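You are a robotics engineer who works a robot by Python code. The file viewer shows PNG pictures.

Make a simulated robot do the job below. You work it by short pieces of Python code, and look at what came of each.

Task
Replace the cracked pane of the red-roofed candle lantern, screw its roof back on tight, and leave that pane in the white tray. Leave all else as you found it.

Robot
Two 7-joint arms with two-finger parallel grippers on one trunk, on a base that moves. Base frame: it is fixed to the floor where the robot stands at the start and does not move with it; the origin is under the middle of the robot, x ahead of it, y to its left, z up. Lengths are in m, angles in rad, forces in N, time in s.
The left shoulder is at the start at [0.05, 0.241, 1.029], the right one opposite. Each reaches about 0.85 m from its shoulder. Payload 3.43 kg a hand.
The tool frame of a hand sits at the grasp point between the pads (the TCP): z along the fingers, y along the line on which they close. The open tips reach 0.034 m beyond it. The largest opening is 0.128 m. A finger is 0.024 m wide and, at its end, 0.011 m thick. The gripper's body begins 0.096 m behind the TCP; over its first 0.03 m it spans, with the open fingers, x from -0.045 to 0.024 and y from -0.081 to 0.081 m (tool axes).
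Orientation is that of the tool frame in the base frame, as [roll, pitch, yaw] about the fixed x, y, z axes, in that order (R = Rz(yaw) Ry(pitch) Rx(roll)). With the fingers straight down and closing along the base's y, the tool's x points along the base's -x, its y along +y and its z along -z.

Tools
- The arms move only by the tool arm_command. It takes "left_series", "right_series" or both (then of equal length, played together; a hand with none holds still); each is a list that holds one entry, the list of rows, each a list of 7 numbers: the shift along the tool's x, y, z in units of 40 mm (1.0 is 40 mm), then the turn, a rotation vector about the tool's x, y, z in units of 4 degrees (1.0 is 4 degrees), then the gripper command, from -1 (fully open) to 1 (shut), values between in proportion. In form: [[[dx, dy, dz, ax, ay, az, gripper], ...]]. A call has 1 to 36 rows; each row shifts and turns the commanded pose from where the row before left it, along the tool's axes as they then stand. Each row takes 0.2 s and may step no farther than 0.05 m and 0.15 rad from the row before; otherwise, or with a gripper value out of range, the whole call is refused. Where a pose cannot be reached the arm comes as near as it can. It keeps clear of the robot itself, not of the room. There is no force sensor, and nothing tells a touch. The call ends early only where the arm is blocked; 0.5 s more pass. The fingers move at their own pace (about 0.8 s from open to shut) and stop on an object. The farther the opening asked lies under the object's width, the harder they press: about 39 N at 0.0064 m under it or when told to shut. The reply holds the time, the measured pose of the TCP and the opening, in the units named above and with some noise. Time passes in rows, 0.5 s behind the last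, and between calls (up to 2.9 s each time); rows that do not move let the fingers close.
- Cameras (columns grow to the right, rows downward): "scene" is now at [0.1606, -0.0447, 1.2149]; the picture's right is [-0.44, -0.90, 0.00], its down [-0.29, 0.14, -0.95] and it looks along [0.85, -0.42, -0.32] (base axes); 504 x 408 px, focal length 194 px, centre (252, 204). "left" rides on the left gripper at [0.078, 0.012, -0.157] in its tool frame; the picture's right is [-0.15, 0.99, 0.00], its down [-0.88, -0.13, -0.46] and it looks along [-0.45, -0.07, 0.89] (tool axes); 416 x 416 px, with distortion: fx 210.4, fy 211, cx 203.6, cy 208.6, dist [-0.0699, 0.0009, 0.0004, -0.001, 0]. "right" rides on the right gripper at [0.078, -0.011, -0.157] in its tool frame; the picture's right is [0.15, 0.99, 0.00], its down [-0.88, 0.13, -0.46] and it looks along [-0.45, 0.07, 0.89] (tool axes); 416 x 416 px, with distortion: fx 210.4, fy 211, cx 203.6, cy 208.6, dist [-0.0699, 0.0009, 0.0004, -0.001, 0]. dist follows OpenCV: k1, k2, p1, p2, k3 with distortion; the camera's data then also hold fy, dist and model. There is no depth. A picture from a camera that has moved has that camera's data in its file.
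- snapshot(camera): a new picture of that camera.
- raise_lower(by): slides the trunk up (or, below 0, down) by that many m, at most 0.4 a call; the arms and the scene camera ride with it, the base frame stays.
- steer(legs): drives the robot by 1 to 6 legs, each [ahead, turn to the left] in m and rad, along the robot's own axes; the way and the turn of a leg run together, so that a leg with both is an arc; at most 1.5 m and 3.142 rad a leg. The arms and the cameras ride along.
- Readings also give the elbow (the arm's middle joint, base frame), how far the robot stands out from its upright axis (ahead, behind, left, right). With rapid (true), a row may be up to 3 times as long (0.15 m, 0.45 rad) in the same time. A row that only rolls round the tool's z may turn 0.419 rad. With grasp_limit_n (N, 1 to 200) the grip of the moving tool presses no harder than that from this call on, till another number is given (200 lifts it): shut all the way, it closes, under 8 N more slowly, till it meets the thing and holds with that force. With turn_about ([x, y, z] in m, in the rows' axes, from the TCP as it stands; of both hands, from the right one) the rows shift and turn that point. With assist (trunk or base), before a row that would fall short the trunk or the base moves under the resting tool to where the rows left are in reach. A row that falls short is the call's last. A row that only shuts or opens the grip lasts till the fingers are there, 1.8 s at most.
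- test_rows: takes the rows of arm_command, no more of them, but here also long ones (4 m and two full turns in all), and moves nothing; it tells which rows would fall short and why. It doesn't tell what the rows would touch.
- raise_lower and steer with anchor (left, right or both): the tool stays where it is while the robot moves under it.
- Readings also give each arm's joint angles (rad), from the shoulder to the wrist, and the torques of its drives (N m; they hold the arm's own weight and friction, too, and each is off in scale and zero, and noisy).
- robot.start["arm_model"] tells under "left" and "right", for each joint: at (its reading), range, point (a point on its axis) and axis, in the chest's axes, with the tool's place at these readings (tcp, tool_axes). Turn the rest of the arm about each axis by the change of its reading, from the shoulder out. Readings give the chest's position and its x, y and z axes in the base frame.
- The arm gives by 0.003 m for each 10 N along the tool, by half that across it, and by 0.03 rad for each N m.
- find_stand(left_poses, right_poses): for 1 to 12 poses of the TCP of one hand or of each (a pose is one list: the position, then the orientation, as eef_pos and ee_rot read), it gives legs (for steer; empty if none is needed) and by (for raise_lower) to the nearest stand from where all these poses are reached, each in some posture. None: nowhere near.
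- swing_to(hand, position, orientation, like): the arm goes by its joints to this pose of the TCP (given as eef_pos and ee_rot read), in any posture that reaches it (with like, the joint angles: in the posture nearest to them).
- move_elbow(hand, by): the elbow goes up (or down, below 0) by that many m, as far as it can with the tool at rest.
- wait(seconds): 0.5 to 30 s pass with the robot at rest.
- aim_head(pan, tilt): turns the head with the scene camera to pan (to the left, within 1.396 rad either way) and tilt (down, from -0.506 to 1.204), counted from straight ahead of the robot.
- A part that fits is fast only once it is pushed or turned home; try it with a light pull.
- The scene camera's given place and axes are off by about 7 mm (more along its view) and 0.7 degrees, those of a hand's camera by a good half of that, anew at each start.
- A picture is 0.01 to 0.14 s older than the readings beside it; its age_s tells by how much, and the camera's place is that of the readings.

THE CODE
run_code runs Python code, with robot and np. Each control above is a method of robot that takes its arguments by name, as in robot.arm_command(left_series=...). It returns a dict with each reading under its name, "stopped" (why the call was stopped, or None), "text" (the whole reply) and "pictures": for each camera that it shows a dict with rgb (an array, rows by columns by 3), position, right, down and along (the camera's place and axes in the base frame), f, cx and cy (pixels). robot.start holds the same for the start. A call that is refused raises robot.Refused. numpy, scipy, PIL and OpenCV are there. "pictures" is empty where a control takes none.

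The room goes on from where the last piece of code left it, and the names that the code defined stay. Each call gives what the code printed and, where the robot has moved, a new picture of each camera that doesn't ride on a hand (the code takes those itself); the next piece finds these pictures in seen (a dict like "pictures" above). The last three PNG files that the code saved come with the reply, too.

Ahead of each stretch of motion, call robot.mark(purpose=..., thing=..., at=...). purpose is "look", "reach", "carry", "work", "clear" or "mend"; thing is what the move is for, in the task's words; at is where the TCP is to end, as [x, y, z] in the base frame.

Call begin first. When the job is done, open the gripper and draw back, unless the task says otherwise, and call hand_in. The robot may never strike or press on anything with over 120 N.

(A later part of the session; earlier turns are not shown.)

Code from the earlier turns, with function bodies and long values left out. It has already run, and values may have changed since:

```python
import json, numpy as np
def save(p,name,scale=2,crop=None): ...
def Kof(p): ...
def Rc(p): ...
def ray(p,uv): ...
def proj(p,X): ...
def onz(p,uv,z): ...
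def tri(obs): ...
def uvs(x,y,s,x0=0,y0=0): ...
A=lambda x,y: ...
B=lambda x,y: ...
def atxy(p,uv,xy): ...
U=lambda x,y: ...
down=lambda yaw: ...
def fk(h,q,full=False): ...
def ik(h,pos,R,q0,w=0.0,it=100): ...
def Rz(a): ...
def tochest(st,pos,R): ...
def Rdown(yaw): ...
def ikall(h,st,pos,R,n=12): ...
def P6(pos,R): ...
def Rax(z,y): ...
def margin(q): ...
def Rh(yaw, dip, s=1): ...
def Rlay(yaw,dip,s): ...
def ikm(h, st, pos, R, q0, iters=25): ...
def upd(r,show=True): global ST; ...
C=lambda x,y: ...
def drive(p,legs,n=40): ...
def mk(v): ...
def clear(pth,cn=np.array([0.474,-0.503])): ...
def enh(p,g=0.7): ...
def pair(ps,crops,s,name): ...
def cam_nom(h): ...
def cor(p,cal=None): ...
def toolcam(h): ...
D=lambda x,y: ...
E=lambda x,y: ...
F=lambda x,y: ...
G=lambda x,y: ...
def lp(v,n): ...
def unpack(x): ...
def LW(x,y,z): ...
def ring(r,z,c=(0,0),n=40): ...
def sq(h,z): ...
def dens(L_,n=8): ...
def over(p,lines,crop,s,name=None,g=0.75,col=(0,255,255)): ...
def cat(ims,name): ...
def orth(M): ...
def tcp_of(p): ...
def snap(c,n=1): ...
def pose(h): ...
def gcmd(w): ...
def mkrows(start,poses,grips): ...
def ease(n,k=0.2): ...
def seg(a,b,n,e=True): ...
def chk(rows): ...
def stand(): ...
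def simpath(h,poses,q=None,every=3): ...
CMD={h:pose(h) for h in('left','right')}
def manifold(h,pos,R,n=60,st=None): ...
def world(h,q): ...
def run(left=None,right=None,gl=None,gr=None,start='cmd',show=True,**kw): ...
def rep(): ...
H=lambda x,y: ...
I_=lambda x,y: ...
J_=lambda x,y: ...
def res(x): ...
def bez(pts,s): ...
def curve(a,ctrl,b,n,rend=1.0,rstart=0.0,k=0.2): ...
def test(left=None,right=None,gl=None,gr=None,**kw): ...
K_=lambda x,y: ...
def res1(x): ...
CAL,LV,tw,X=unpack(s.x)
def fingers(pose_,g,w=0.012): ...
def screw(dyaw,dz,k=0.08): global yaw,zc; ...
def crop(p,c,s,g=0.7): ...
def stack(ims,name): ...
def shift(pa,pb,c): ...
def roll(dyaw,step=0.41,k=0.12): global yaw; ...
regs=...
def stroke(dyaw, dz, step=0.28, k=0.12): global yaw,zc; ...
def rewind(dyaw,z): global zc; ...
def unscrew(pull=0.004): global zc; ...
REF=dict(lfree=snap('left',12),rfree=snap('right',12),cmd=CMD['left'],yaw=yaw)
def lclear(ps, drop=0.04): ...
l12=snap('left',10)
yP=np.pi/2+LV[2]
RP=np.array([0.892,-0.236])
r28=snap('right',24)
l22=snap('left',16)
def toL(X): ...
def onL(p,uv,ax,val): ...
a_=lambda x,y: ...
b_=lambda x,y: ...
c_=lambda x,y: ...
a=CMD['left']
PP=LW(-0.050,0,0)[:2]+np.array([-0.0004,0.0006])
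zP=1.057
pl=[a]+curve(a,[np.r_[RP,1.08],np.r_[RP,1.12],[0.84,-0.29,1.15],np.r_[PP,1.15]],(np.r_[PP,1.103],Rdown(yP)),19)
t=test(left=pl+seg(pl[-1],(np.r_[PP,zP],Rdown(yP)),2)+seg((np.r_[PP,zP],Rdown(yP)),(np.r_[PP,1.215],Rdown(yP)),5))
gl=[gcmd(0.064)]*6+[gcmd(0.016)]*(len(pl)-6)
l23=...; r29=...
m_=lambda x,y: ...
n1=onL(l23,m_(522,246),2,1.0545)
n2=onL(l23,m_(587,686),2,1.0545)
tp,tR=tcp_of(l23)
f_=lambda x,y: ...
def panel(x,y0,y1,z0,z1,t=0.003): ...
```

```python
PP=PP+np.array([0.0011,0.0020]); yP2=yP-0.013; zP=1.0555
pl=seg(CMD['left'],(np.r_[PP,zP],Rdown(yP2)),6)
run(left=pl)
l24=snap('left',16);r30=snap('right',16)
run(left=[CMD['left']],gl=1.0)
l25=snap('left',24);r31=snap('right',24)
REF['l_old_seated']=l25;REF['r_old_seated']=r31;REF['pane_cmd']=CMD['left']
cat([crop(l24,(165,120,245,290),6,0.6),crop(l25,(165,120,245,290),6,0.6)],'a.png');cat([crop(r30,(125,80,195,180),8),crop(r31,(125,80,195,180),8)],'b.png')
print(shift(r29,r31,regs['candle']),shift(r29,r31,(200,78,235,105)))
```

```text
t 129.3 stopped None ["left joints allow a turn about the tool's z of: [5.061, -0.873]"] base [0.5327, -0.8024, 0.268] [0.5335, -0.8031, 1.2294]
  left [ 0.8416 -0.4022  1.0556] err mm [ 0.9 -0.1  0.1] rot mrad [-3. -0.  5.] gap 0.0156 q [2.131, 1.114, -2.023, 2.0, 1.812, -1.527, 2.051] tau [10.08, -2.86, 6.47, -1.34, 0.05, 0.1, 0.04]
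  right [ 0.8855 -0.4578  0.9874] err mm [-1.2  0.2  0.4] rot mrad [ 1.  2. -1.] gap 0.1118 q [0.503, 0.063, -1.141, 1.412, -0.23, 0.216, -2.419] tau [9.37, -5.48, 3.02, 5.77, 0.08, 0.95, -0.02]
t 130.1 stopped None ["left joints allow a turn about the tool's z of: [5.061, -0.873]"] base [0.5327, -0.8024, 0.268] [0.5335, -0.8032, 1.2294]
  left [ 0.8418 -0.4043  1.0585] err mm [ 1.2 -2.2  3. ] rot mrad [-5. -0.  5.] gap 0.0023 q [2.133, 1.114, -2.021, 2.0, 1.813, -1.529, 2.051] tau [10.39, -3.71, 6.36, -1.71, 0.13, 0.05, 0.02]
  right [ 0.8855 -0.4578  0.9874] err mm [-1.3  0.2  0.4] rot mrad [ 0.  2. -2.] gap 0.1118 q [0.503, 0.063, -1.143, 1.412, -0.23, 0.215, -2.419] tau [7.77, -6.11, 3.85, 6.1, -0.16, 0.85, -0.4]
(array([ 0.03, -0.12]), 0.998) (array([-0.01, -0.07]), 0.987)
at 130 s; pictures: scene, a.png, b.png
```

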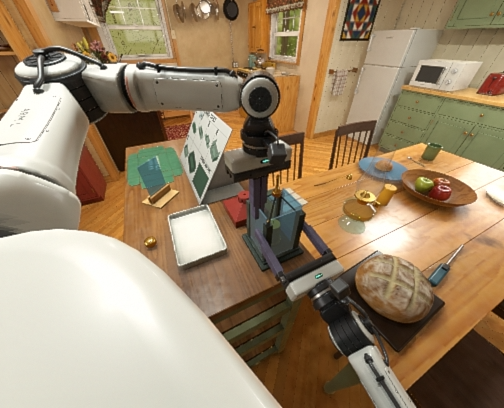

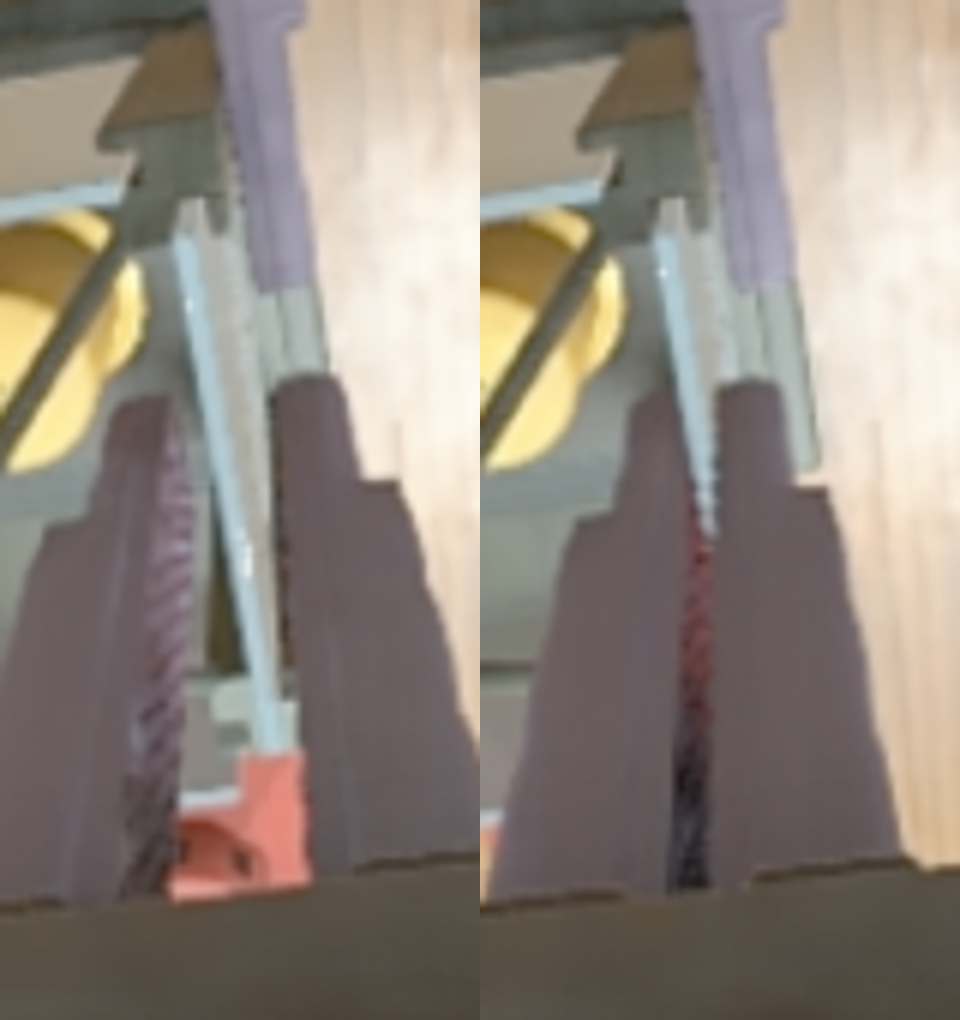

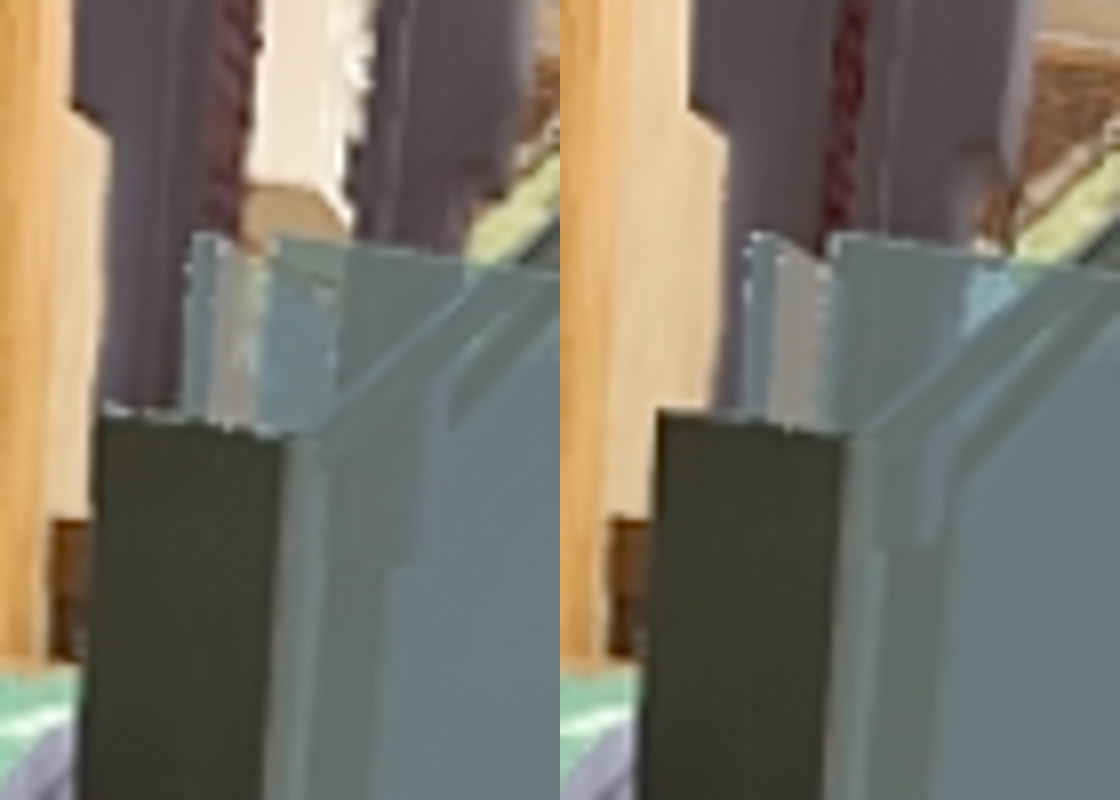

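```python
robot.mark(purpose="carry",thing="cracked pane, out of its grooves",at=[*PP,1.215])
pl=seg(CMD['left'],(np.r_[PP,zP+0.130],Rdown(yP2)),14)
run(left=pl)
l26=snap('left',24);r32=snap('right',24);p13=snap('scene',16)
REF['l_old_in']=l26;REF['r_old_in']=r32;REF['s_old_in']=p13
crop(l26,(150,90,260,230),7,0.6).save('a.png');crop(r32,(115,0,245,170),6).save('b.png');crop(p13,(230,120,325,275),7).save('c.png')
print(shift(r29,r32,regs['candle']),shift(r29,r32,(200,78,235,105)))
```

```text
t 133.3 stopped None ["left joints allow a turn about the tool's z of: [5.061, -1.047]"] base [0.5327, -0.8024, 0.268] [0.534, -0.8041, 1.2289]
  left [ 0.8409 -0.4037  1.1873] err mm [ 0.2 -1.6  1.8] rot mrad [-1. -0.  5.] gap 0.0023 q [2.318, 1.028, -1.878, 1.82, 2.021, -1.808, 2.012] tau [10.93, -4.75, 6.15, -2.86, 0.16, -0.07, 0.04]
  right [ 0.8854 -0.4577  0.9874] err mm [-1.3  0.3  0.4] rot mrad [ 0.  2. -1.] gap 0.1118 q [0.503, 0.061, -1.141, 1.41, -0.23, 0.216, -2.421] tau [8.55, -5.58, 3.36, 5.93, 0.02, 0.75, -0.09]
(array([0.05, 0.06]), 0.996) (array([0.09, 0.15]), 0.895)
at 133 s; pictures: scene, a.png, b.png, c.png
```

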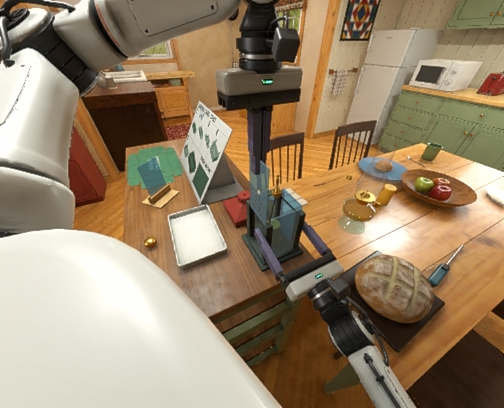

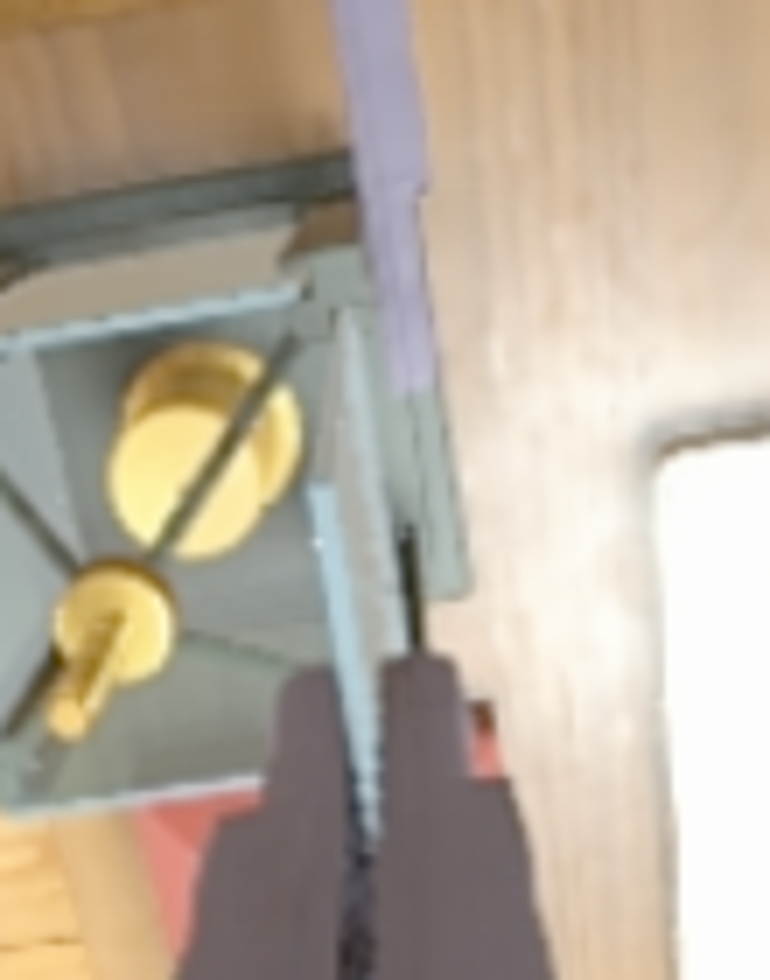

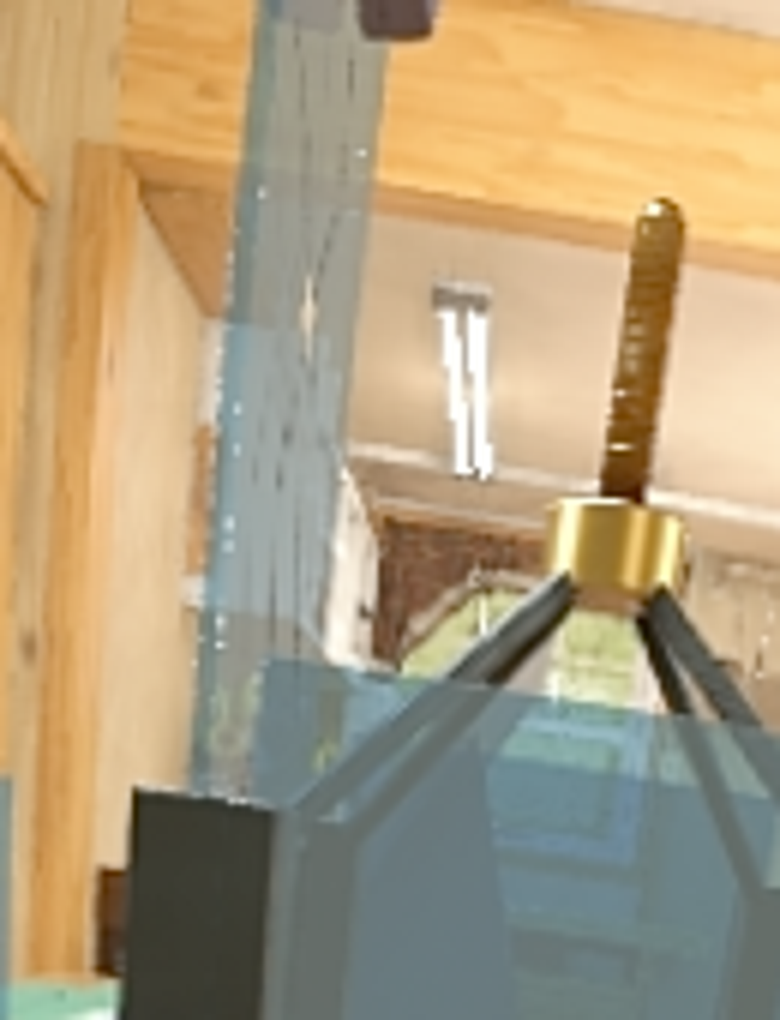

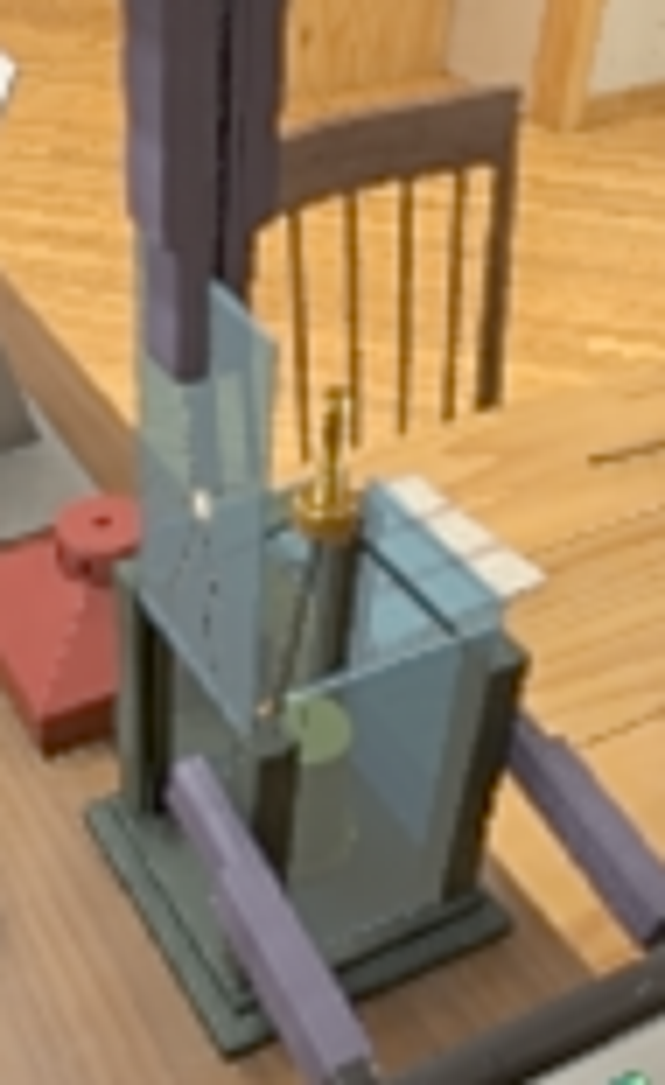

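```python
run(left=seg(CMD['left'],(np.r_[PP,zP+0.150],Rdown(yP2)),4))
l27=snap('left',24);r33=snap('right',24);p14=snap('scene',16)
REF['l_old_out']=l27;REF['r_old_out']=r33;REF['s_old_out']=p14;REF['out_cmd']=CMD['left']
cat([crop(l26,(175,115,225,185),12,0.6),crop(l27,(175,115,225,185),12,0.6)],'a.png');cat([crop(r32,(130,90,180,150),12),crop(r33,(130,90,180,150),12)],'b.png');cat([crop(p13,(240,140,290,240),10),crop(p14,(240,140,290,240),10)],'c.png')
```

```text
t 134.3 stopped None ["left joints allow a turn about the tool's z of: [5.061, -1.047]"] base [0.5327, -0.8024, 0.268] [0.534, -0.8042, 1.2289]
  left [ 0.8407 -0.4036  1.2081] err mm [ 0.1 -1.5  2.6] rot mrad [-1. -1.  4.] gap 0.0023 q [2.337, 1.002, -1.854, 1.772, 2.044, -1.852, 2.004] tau [10.76, -4.53, 6.09, -2.89, 0.14, 0.01, -0.01]
  right [ 0.8855 -0.4578  0.9874] err mm [-1.3  0.2  0.4] rot mrad [ 0.  2. -1.] gap 0.1118 q [0.503, 0.061, -1.141, 1.41, -0.23, 0.216, -2.421] tau [8.12, -6.2, 4.13, 5.9, -0.2, 0.79, -0.5]
at 134 s; pictures: scene, a.png, b.png, c.png
```

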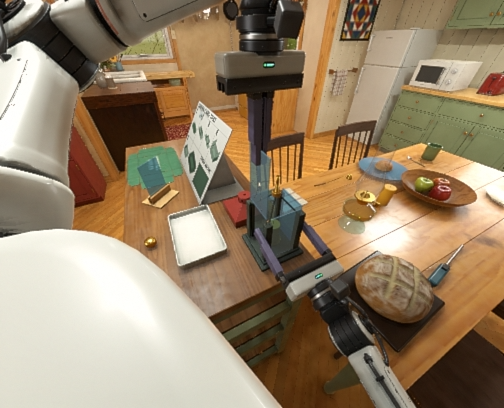

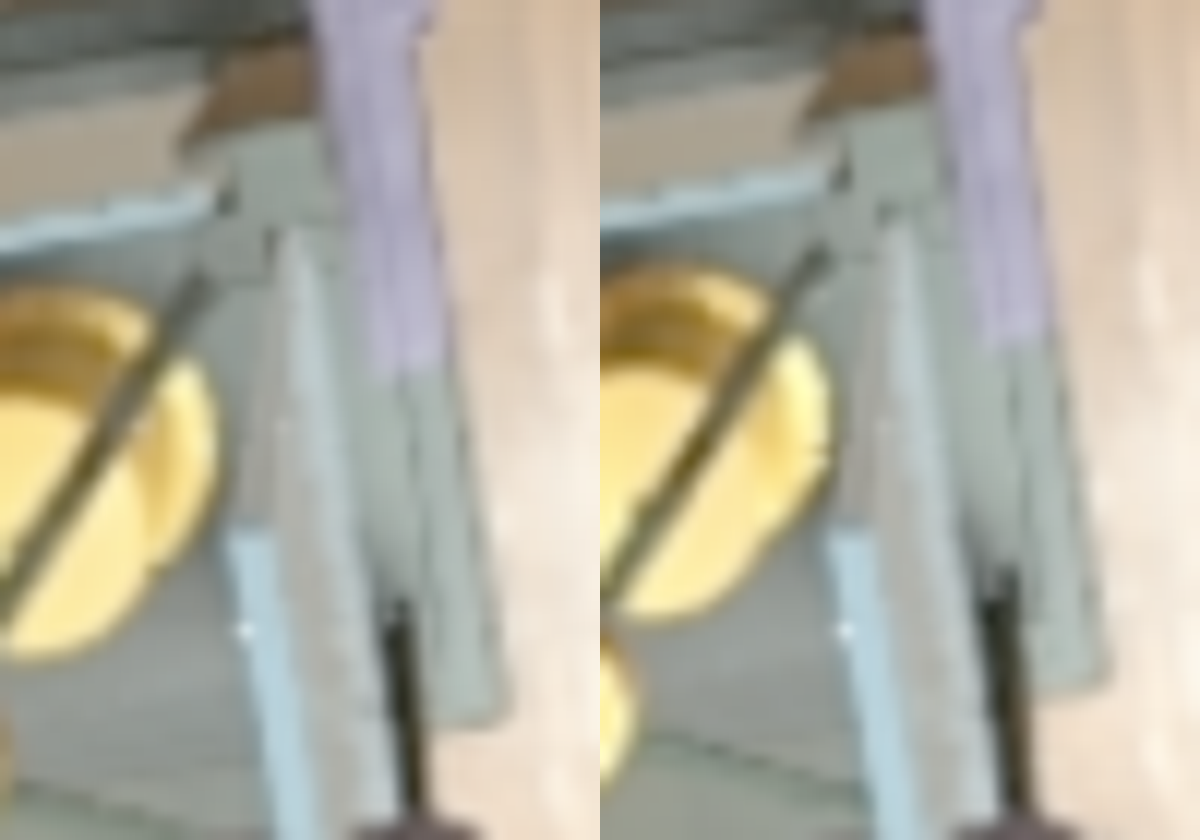

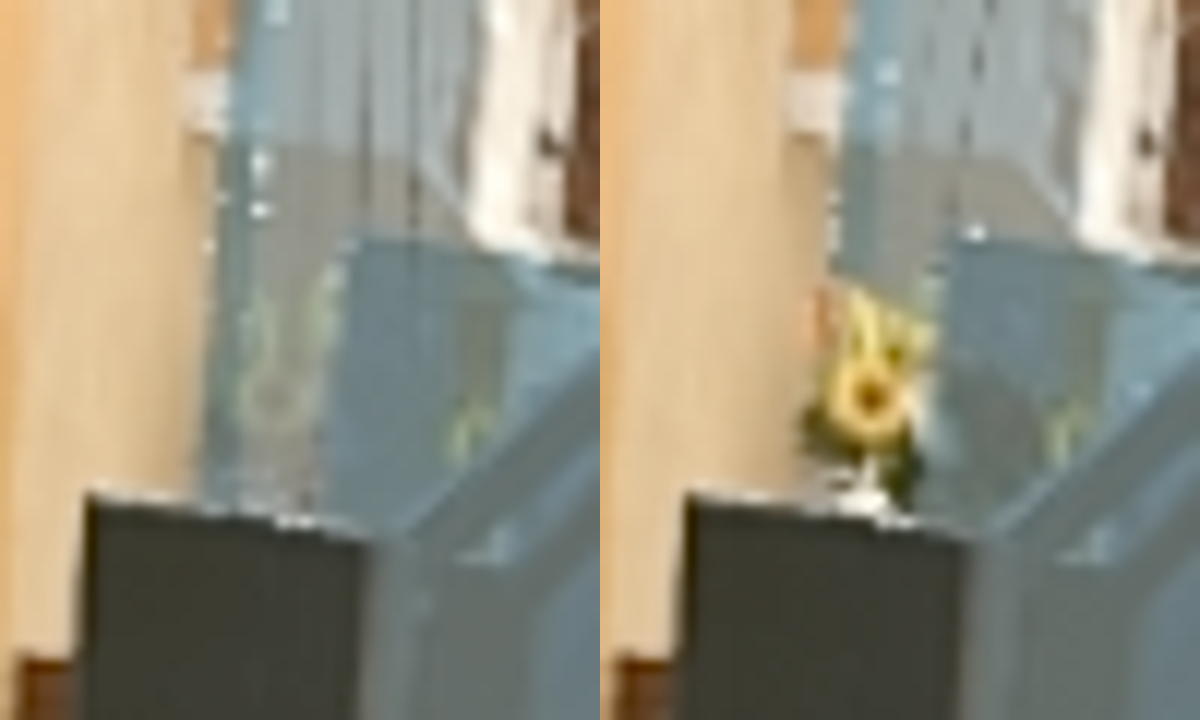

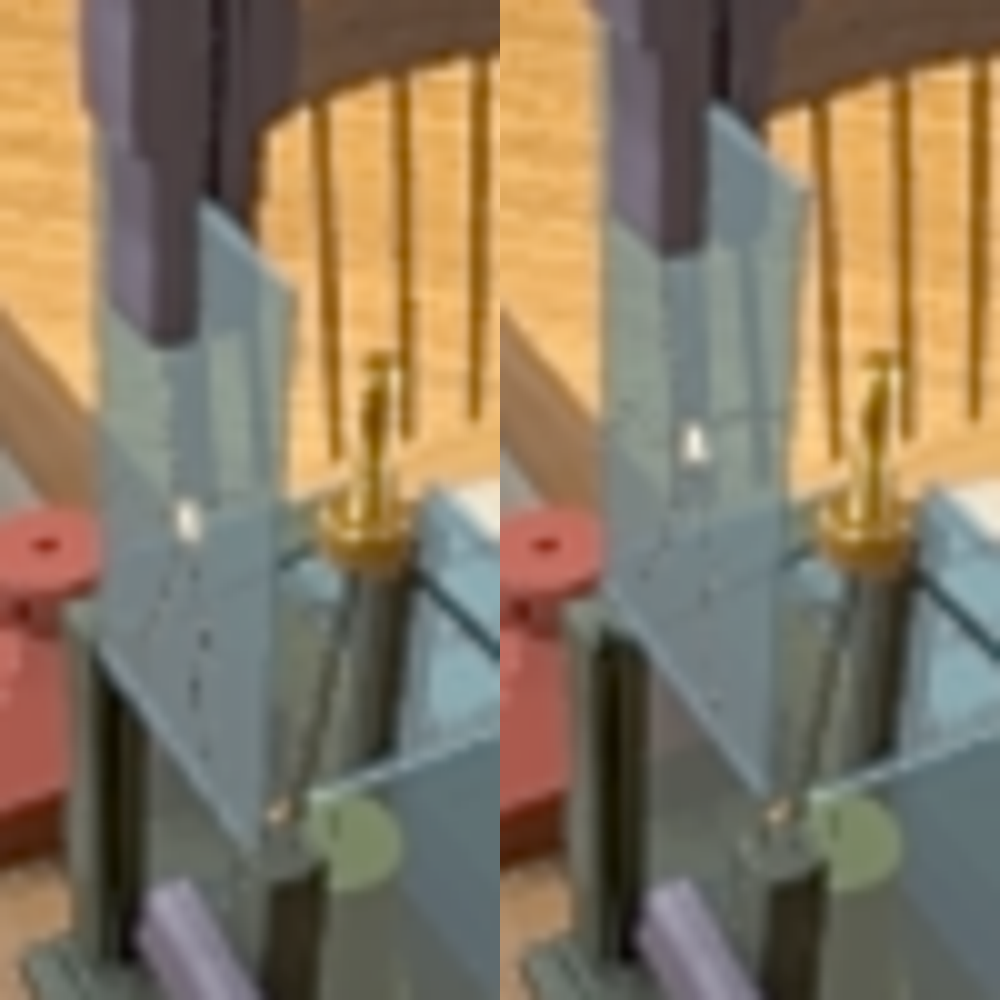

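```python
REF['pane_len']=0.153
# tray from the two left-camera views
for p,uvl in ((l22,[(775,57),(750,558),(992,533)]),(l12,[(622,40),(268,572)])):
    print([onz(cor(p),U(*uv),0.903).round(4) for uv in uvl])
print('floor',[onz(cor(l22),U(*uv),0.883).round(4) for uv in[(752,530),(965,513),(778,100)]])
st=stand();print(st)
def best(pos,R,seeds):
    bq=None;bm=-1
    for q0 in seeds:
        q,e=ikm('left',st,np.array(pos),R,q0,iters=15)
        if e<5e-4 and margin(q).min()>bm: bq,bm=q,margin(q).min()
    return bq,bm
seeds=[np.array(v) for v in([2.0,1.3,-2.2,2.3,1.1,-1.8,0.9],[1.7,1.7,-1.8,2.3,1.2,-1.7,0.6],[1.75,0.7,-2.5,2.2,1.2,-1.95,1.5])]
for yd in (1.49,1.65,1.8):
  d=np.array([np.cos(yd),np.sin(yd)]);bot=np.array([0.708,-0.252])+0.085*d
  for dip in (1.3,1.15,1.0,0.8,0.6,0.45):
    pos=np.r_[bot-0.1545*np.cos(dip)*d,0.884+0.1545*np.sin(dip)]
    q,m=best(pos,Rlay(yd,dip,1),seeds)
    tip=np.r_[bot-0.165*d,0.888];R=Rlay(yd,dip,1);pos2=tip+0.035*R[:,1]-0.034*R[:,2]
    q2,m2=best(pos2,R,seeds)
    print(yd,dip,None if q is None else q.round(2),round(m,2),'| low',None if q2 is None else q2.round(2),round(m2,2))
```

```text
[array([ 0.7631, -0.3688,  0.903 ]), array([ 0.7783, -0.1524,  0.903 ]), array([ 0.6411, -0.1388,  0.903 ])]
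[array([ 0.6293, -0.3564,  0.903 ]), array([ 0.6439, -0.1403,  0.903 ])]
floor [array([ 0.7692, -0.1568,  0.883 ]), array([ 0.6423, -0.1415,  0.883 ]), array([ 0.7534, -0.3574,  0.883 ])]
(0.534, -0.8042, 0.268, 1.2289)
1.49 1.3 [ 0.68  1.84 -0.72  2.07  1.47 -1.45  0.  ] 0.44 | low [ 0.53  1.69 -0.88  2.36  1.14 -1.36  0.45] 0.16
1.49 1.15 [ 0.66  1.83 -0.74  2.26  1.27 -1.48  0.22] 0.25 | low [ 0.51  1.6  -0.88  2.45  0.94 -1.55  0.6 ] 0.06
1.49 1.0 [ 0.61  1.75 -0.75  2.41  1.04 -1.6   0.42] 0.1 | low [ 0.9   1.48 -1.34  2.51  0.75 -1.75  0.72] 0.0
1.49 0.8 None -1 | low None -1
1.49 0.6 None -1 | low [ 1.67  0.86 -2.52  2.49  0.75 -2.    1.47] 0.01
1.49 0.45 None -1 | low None -1
1.65 1.3 [ 0.69  1.82 -0.71  2.07  1.47 -1.51  0.16] 0.45 | low [ 0.56  1.6  -0.85  2.31  1.16 -1.48  0.59] 0.2
1.65 1.15 [ 0.67  1.76 -0.71  2.23  1.27 -1.6   0.36] 0.28 | low [ 0.88  1.5  -1.2   2.38  0.99 -1.67  0.72] 0.13
1.65 1.0 [ 0.63  1.63 -0.72  2.36  1.06 -1.77  0.53] 0.15 | low [ 1.4   1.38 -1.81  2.42  0.89 -1.79  0.9 ] 0.09
1.65 0.8 [ 1.9   1.41 -2.21  2.45  0.86 -1.92  0.83] 0.07 | low [ 1.76  1.08 -2.35  2.43  0.9  -1.85  1.25] 0.09
1.65 0.6 [ 1.89  1.03 -2.5   2.42  0.86 -1.95  1.27] 0.05 | low [ 1.73  0.76 -2.48  2.37  0.99 -1.92  1.54] 0.08
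1.65 0.45 [ 1.74  0.77 -2.56  2.33  0.93 -2.01  1.53] 0.0 | low [ 1.68  0.56 -2.54  2.29  1.1  -1.97  1.71] 0.03
1.8 1.3 [ 0.69  1.8  -0.71  2.06  1.47 -1.56  0.31] 0.45 | low [ 0.79  1.53 -1.05  2.26  1.18 -1.56  0.71] 0.26
1.8 1.15 [ 0.67  1.7  -0.69  2.2   1.28 -1.7   0.49] 0.3 | low [ 1.13  1.43 -1.42  2.31  1.05 -1.72  0.86] 0.21
1.8 1.0 [ 1.42  1.55 -1.49  2.3   1.08 -1.89  0.65] 0.11 | low [ 1.6   1.29 -1.99  2.33  1.02 -1.78  1.05] 0.18
1.8 0.8 [ 2.04  1.28 -2.36  2.35  1.02 -1.9   1.  ] 0.1 | low [ 1.78  1.   -2.32  2.31  1.06 -1.83  1.33] 0.18
1.8 0.6 [ 1.91  0.94 -2.48  2.31  1.05 -1.92  1.36] 0.08 | low [ 1.76  0.72 -2.44  2.24  1.16 -1.88  1.56] 0.12
1.8 0.45 [ 1.78  0.72 -2.53  2.21  1.11 -1.95  1.55] 0.03 | low [ 1.7   0.54 -2.49  2.16  1.24 -1.93  1.68] 0.07
at 134 s; pictures: none, as the robot has not moved
```

```python
LP=0.1545; yd=1.57; dip=1.10; dvec=np.array([np.cos(yd),np.sin(yd),0]); BOT=np.array([0.708,-0.163,0.884])
Rl=Rlay(yd,dip,1)
a=CMD['left']; b0=a[0]+a[1][:,2]*LP
def carry_path(ctrl,n,r0=0.10,r1=0.85):
    ps=curve((b0,a[1]),ctrl,(BOT,Rl),n,rstart=r0,rend=r1)
    return [(p-R[:,2]*LP,R) for p,R in ps]
pl=carry_path([b0+[-0.05,0.01,0.005],[0.76,-0.27,1.0],BOT+[0,0,0.07]],24)
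for p,R in pl:
    c=[p+R@np.array([s*0.043,0,LP]) for s in(-1,1)]; print(np.round(p,3),np.round(c[0],3),np.round(c[1],3))
gO=0.08
def lowpose(alpha,sc,back=0):
    top=BOT-0.153*np.cos(alpha)*dvec+np.array([0,0,0.153*np.sin(alpha)])
    tip=top+sc*Rl[:,2]-back*dvec
    return (tip+gO/2*Rl[:,1]-0.034*Rl[:,2],Rl)
a1=dip-np.arcsin(gO/2/0.153); sc0=0.153*np.cos(dip-a1)-(LP-0.034); print(a1,sc0,lowpose(a1,sc0)[0]-pl[-1][0])
sc1=0.018; a2=np.arcsin((0.0075+sc1*np.sin(dip))/0.153)
low=[lowpose(a1+u*(a2-a1),sc0+u*(sc1-sc0)) for u in ease(12)]
low+=[lowpose(a2,sc1,b) for b in(0.004,0.008,0.012,0.016)]
for p,R in low[::3]: print(p, p+R@np.array([0,-gO/2,0.034]))
simpath('left',pl+low,every=3)
test(left=pl+low[1::2]);
```

```text
[ 0.837 -0.401  1.206] [ 0.84  -0.358  1.051] [ 0.833 -0.444  1.051]
[ 0.83  -0.398  1.206] [ 0.833 -0.355  1.051] [ 0.826 -0.441  1.051]
[ 0.821 -0.391  1.204] [ 0.824 -0.348  1.049] [ 0.817 -0.434  1.049]
[ 0.812 -0.382  1.2  ] [ 0.816 -0.338  1.046] [ 0.807 -0.424  1.046]
[ 0.806 -0.373  1.196] [ 0.81  -0.326  1.042] [ 0.794 -0.41   1.04 ]
[ 0.801 -0.364  1.19 ] [ 0.806 -0.313  1.038] [ 0.781 -0.396  1.034]
[ 0.796 -0.354  1.183] [ 0.803 -0.301  1.032] [ 0.77  -0.38   1.027]
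[ 0.791 -0.345  1.177] [ 0.8   -0.289  1.027] [ 0.76  -0.365  1.021]
[ 0.786 -0.336  1.169] [ 0.797 -0.277  1.021] [ 0.749 -0.349  1.014]
[ 0.78  -0.328  1.162] [ 0.794 -0.266  1.014] [ 0.74  -0.332  1.007]
[ 0.775 -0.319  1.154] [ 0.791 -0.255  1.008] [ 0.731 -0.316  1.   ]
[ 0.769 -0.31   1.145] [ 0.788 -0.244  1.   ] [ 0.722 -0.299  0.992]
[ 0.763 -0.301  1.137] [ 0.785 -0.234  0.993] [ 0.714 -0.282  0.985]
[ 0.756 -0.293  1.127] [ 0.781 -0.224  0.984] [ 0.706 -0.265  0.977]
[ 0.749 -0.284  1.117] [ 0.777 -0.215  0.976] [ 0.698 -0.248  0.969]
[ 0.742 -0.276  1.107] [ 0.773 -0.205  0.966] [ 0.691 -0.231  0.961]
[ 0.734 -0.268  1.096] [ 0.769 -0.197  0.956] [ 0.685 -0.215  0.952]
[ 0.726 -0.26   1.083] [ 0.765 -0.189  0.945] [ 0.679 -0.199  0.943]
[ 0.718 -0.253  1.07 ] [ 0.76  -0.182  0.932] [ 0.674 -0.184  0.932]
[ 0.713 -0.244  1.057] [ 0.756 -0.174  0.919] [ 0.67  -0.174  0.919]
[ 0.71  -0.237  1.044] [ 0.753 -0.167  0.906] [ 0.667 -0.167  0.906]
[ 0.709 -0.234  1.034] [ 0.752 -0.164  0.896] [ 0.666 -0.164  0.896]
[ 0.708 -0.233  1.026] [ 0.751 -0.163  0.888] [ 0.665 -0.163  0.888]
[ 0.708 -0.233  1.022] [ 0.751 -0.163  0.884] [ 0.665 -0.163  0.884]
0.8354883764373953 0.027178705303100487 [0. 0. 0.]
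[ 0.7079 -0.2359  1.0195] [ 0.7079 -0.2561  0.9711]
[ 0.7079 -0.2556  1.0006] [ 0.7079 -0.2758  0.9521]
[ 0.7079 -0.2721  0.9767] [ 0.7079 -0.2923  0.9283]
[ 0.7079 -0.2831  0.9503] [ 0.7079 -0.3034  0.9019]
[ 0.7079 -0.2898  0.9399] [ 0.7079 -0.31    0.8915]
[ 0.7079 -0.3018  0.9399] [ 0.7079 -0.322   0.8915]
0 [ 2.34  1.02 -1.86  1.78  2.04 -1.86  2.  ] 0.0 [ 0.58 -0.28  1.35]
3 [ 2.36  1.12 -1.86  1.84  2.02 -1.9   1.95] 0.0 [ 0.55 -0.27  1.33]
6 [ 2.34  1.16 -1.87  1.88  1.93 -1.96  1.63] 0.0 [ 0.55 -0.26  1.32]
9 [ 2.31  1.22 -1.9   1.94  1.81 -1.99  1.32] 0.0 [ 0.54 -0.26  1.31]
12 [ 2.3   1.31 -1.93  2.04  1.66 -2.    1.  ] 0.0 [ 0.52 -0.25  1.29]
15 [ 2.28  1.44 -1.97  2.17  1.47 -1.98  0.67] 0.0 [ 0.48 -0.25  1.26]
18 [ 2.24  1.63 -2.02  2.29  1.24 -1.93  0.31] 0.0 [ 0.44 -0.26  1.22]
21 [ 2.18  1.72 -2.08  2.29  1.11 -1.83  0.24] 0.0 [ 0.42 -0.26  1.21]
24 [ 2.16  1.72 -2.11  2.3   1.08 -1.8   0.26] 0.0 [ 0.42 -0.27  1.2 ]
27 [ 2.12  1.69 -2.16  2.35  1.06 -1.76  0.36] 0.0 [ 0.42 -0.26  1.21]
30 [ 2.07  1.66 -2.23  2.38  1.01 -1.71  0.46] 0.0 [ 0.43 -0.26  1.21]
33 [ 2.02  1.61 -2.3   2.39  0.95 -1.64  0.56] 0.0 [ 0.44 -0.26  1.22]
36 [ 1.99  1.58 -2.33  2.39  0.93 -1.61  0.61] 0.0 [ 0.45 -0.25  1.22]
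39 [ 1.99  1.54 -2.33  2.42  0.94 -1.62  0.67] 0.0 [ 0.46 -0.25  1.23]
left (32, np.float64(0.0196), np.float64(0.101))
every row is in reach
at 134 s; pictures: scene
```

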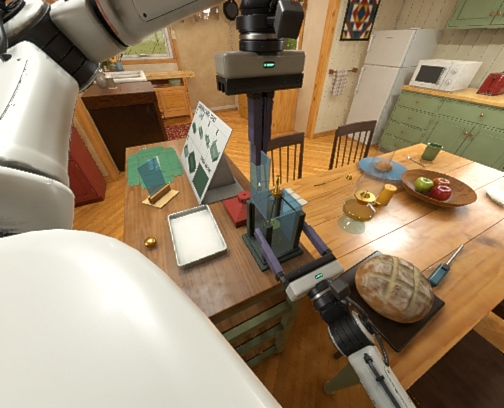

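```python
robot.mark(purpose="carry",thing="cracked pane, into the white tray",at=low[-1][0].tolist())
run(left=pl)
l28=snap('left',12);r34=snap('right',16);p15=snap('scene',12)
def pane_lines(pose_,z0=0.0015,z1=LP,w=0.0425):
    p,R=pose_;return [[p+R@np.array(v) for v in[(w,0,z0),(w,0,z1),(-w,0,z1),(-w,0,z0),(w,0,z0)]]]
over(l28,pane_lines(tcp_of(l28)),(110,60,300,260),5,'a.png',g=1.3);over(r34,pane_lines(CMD['left']),(0,100,140,250),7,'b.png',g=1.1);crop(p15,(130,130,250,280),7,1.0).save('c.png')
```

```text
t 139.4 stopped None ["left joints allow a turn about the tool's z of: [3.142, -2.793]"] base [0.5327, -0.8024, 0.268] [0.5348, -0.8012, 1.2248]
  left [ 0.7075 -0.2347  1.0238] err mm [-0.5 -1.6  2.1] rot mrad [ 1.  2. 12.] gap 0.0023 q [2.14, 1.712, -2.065, 2.295, 1.105, -1.817, 0.26] tau [4.66, -5.3, 5.63, 0.68, -0.31, -0.11, 0.11]
  right [ 0.8853 -0.4578  0.9874] err mm [-1.4  0.1  0.4] rot mrad [ 1.  2. -3.] gap 0.1118 q [0.506, 0.065, -1.143, 1.421, -0.229, 0.206, -2.417] tau [9.93, -5.2, 2.91, 5.63, 0.11, 0.75, 0.05]
at 139 s; pictures: scene, a.png, b.png, c.png
```

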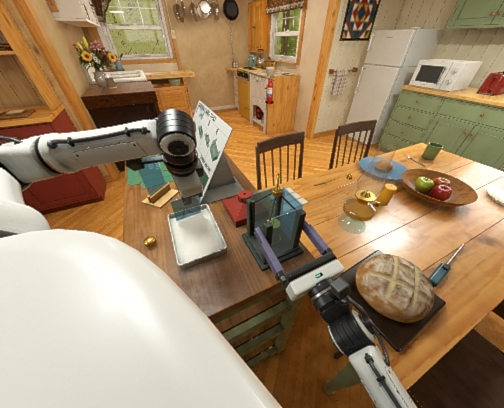

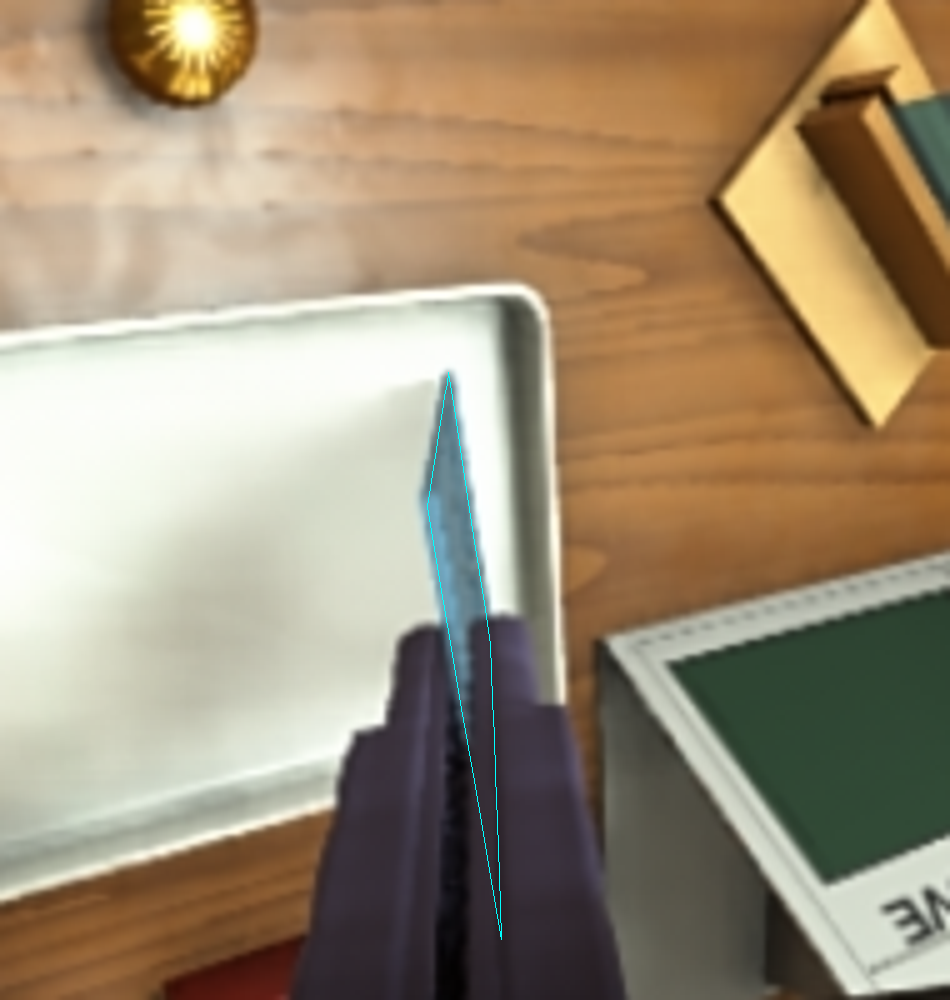

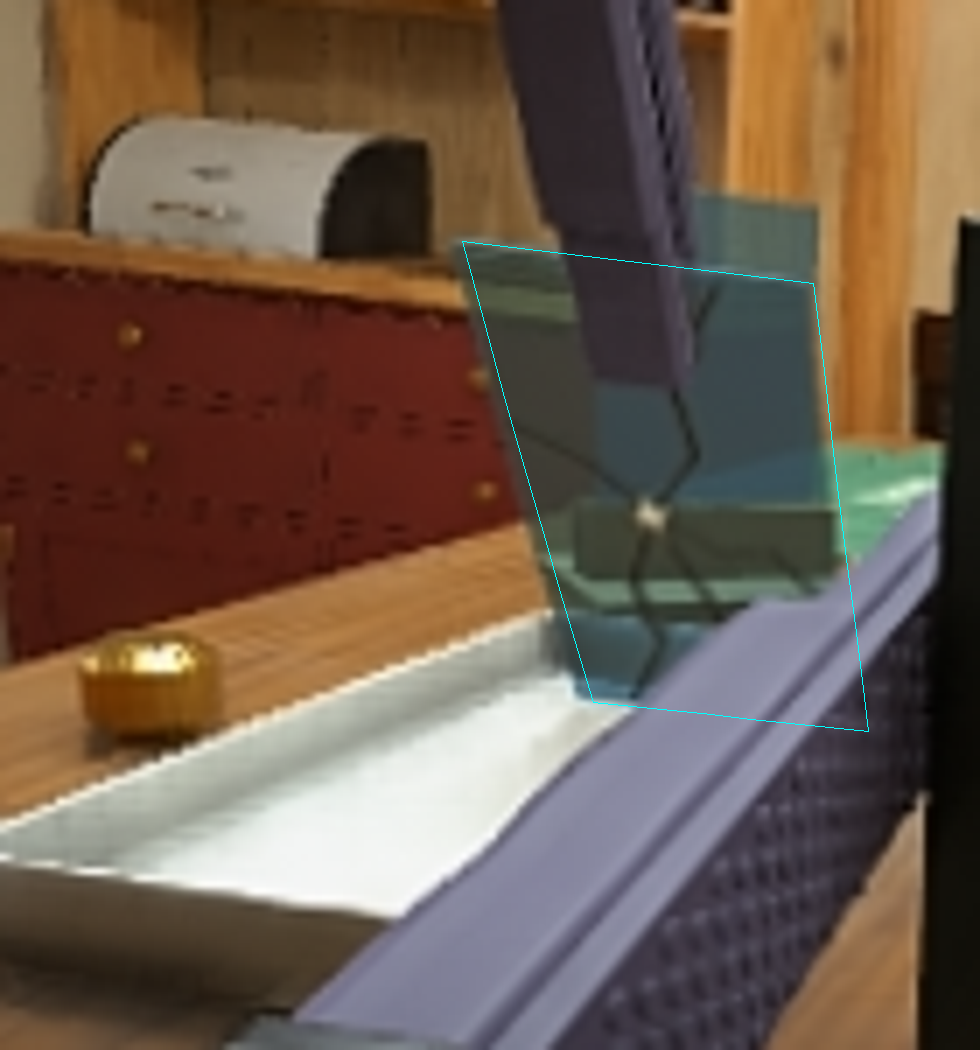

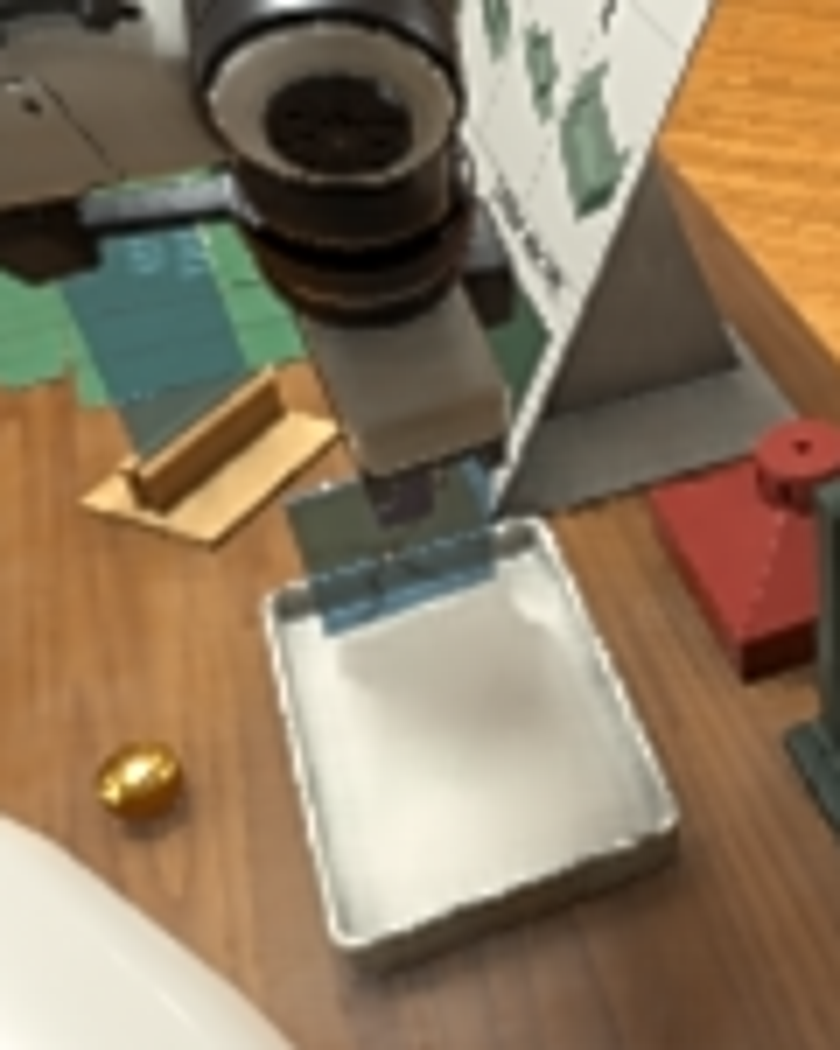

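```python
dz=np.array([0,0,-0.0025])
BOT=BOT+dz
p0_=(CMD['left'][0]+dz,Rl)
a2=np.arcsin((0.009+sc1*np.sin(dip))/0.153)
low=[lowpose(a1+u*(a2-a1),sc0+u*(sc1-sc0)) for u in ease(13)]
print(low[-1][0]+Rl@np.array([0,-gO/2,0.034]))
ps=[p0_,p0_]+[p0_]*3+low
gl=[1.0,1.0]+[gcmd(w) for w in(0.02,0.05,0.08)]+[gcmd(gO)]*len(low)
run(left=ps,gl=gl)
l29=snap('left',12);r35=snap('right',16);p16=snap('scene',12)
crop(l29,(100,90,380,280),4,1.2).save('a.png');crop(r35,(0,130,140,260),7,1.0).save('b.png');crop(p16,(130,150,250,290),7,1.0).save('c.png')
```

```text
[ 0.7079 -0.3058  0.8905]
t 144.3 stopped None ["left joints allow a turn about the tool's z of: [3.491, -2.269]"] base [0.5327, -0.8024, 0.268] [0.5349, -0.8012, 1.2248]
  left [ 0.7093 -0.2868  0.9404] err mm [ 1.4 -1.2  1.5] rot mrad [-1. -2.  7.] gap 0.0802 q [1.922, 1.585, -2.234, 2.391, 0.942, -1.623, 0.599] tau [4.97, -2.91, 4.75, 0.29, -0.43, -0.17, -0.02]
  right [ 0.8855 -0.4578  0.9874] err mm [-1.3  0.1  0.4] rot mrad [-0.  2. -1.] gap 0.1118 q [0.508, 0.065, -1.145, 1.421, -0.229, 0.206, -2.416] tau [8.2, -5.77, 4.05, 5.44, -0.08, 1.03, -0.3]
at 144 s; pictures: scene, a.png, b.png, c.png
```

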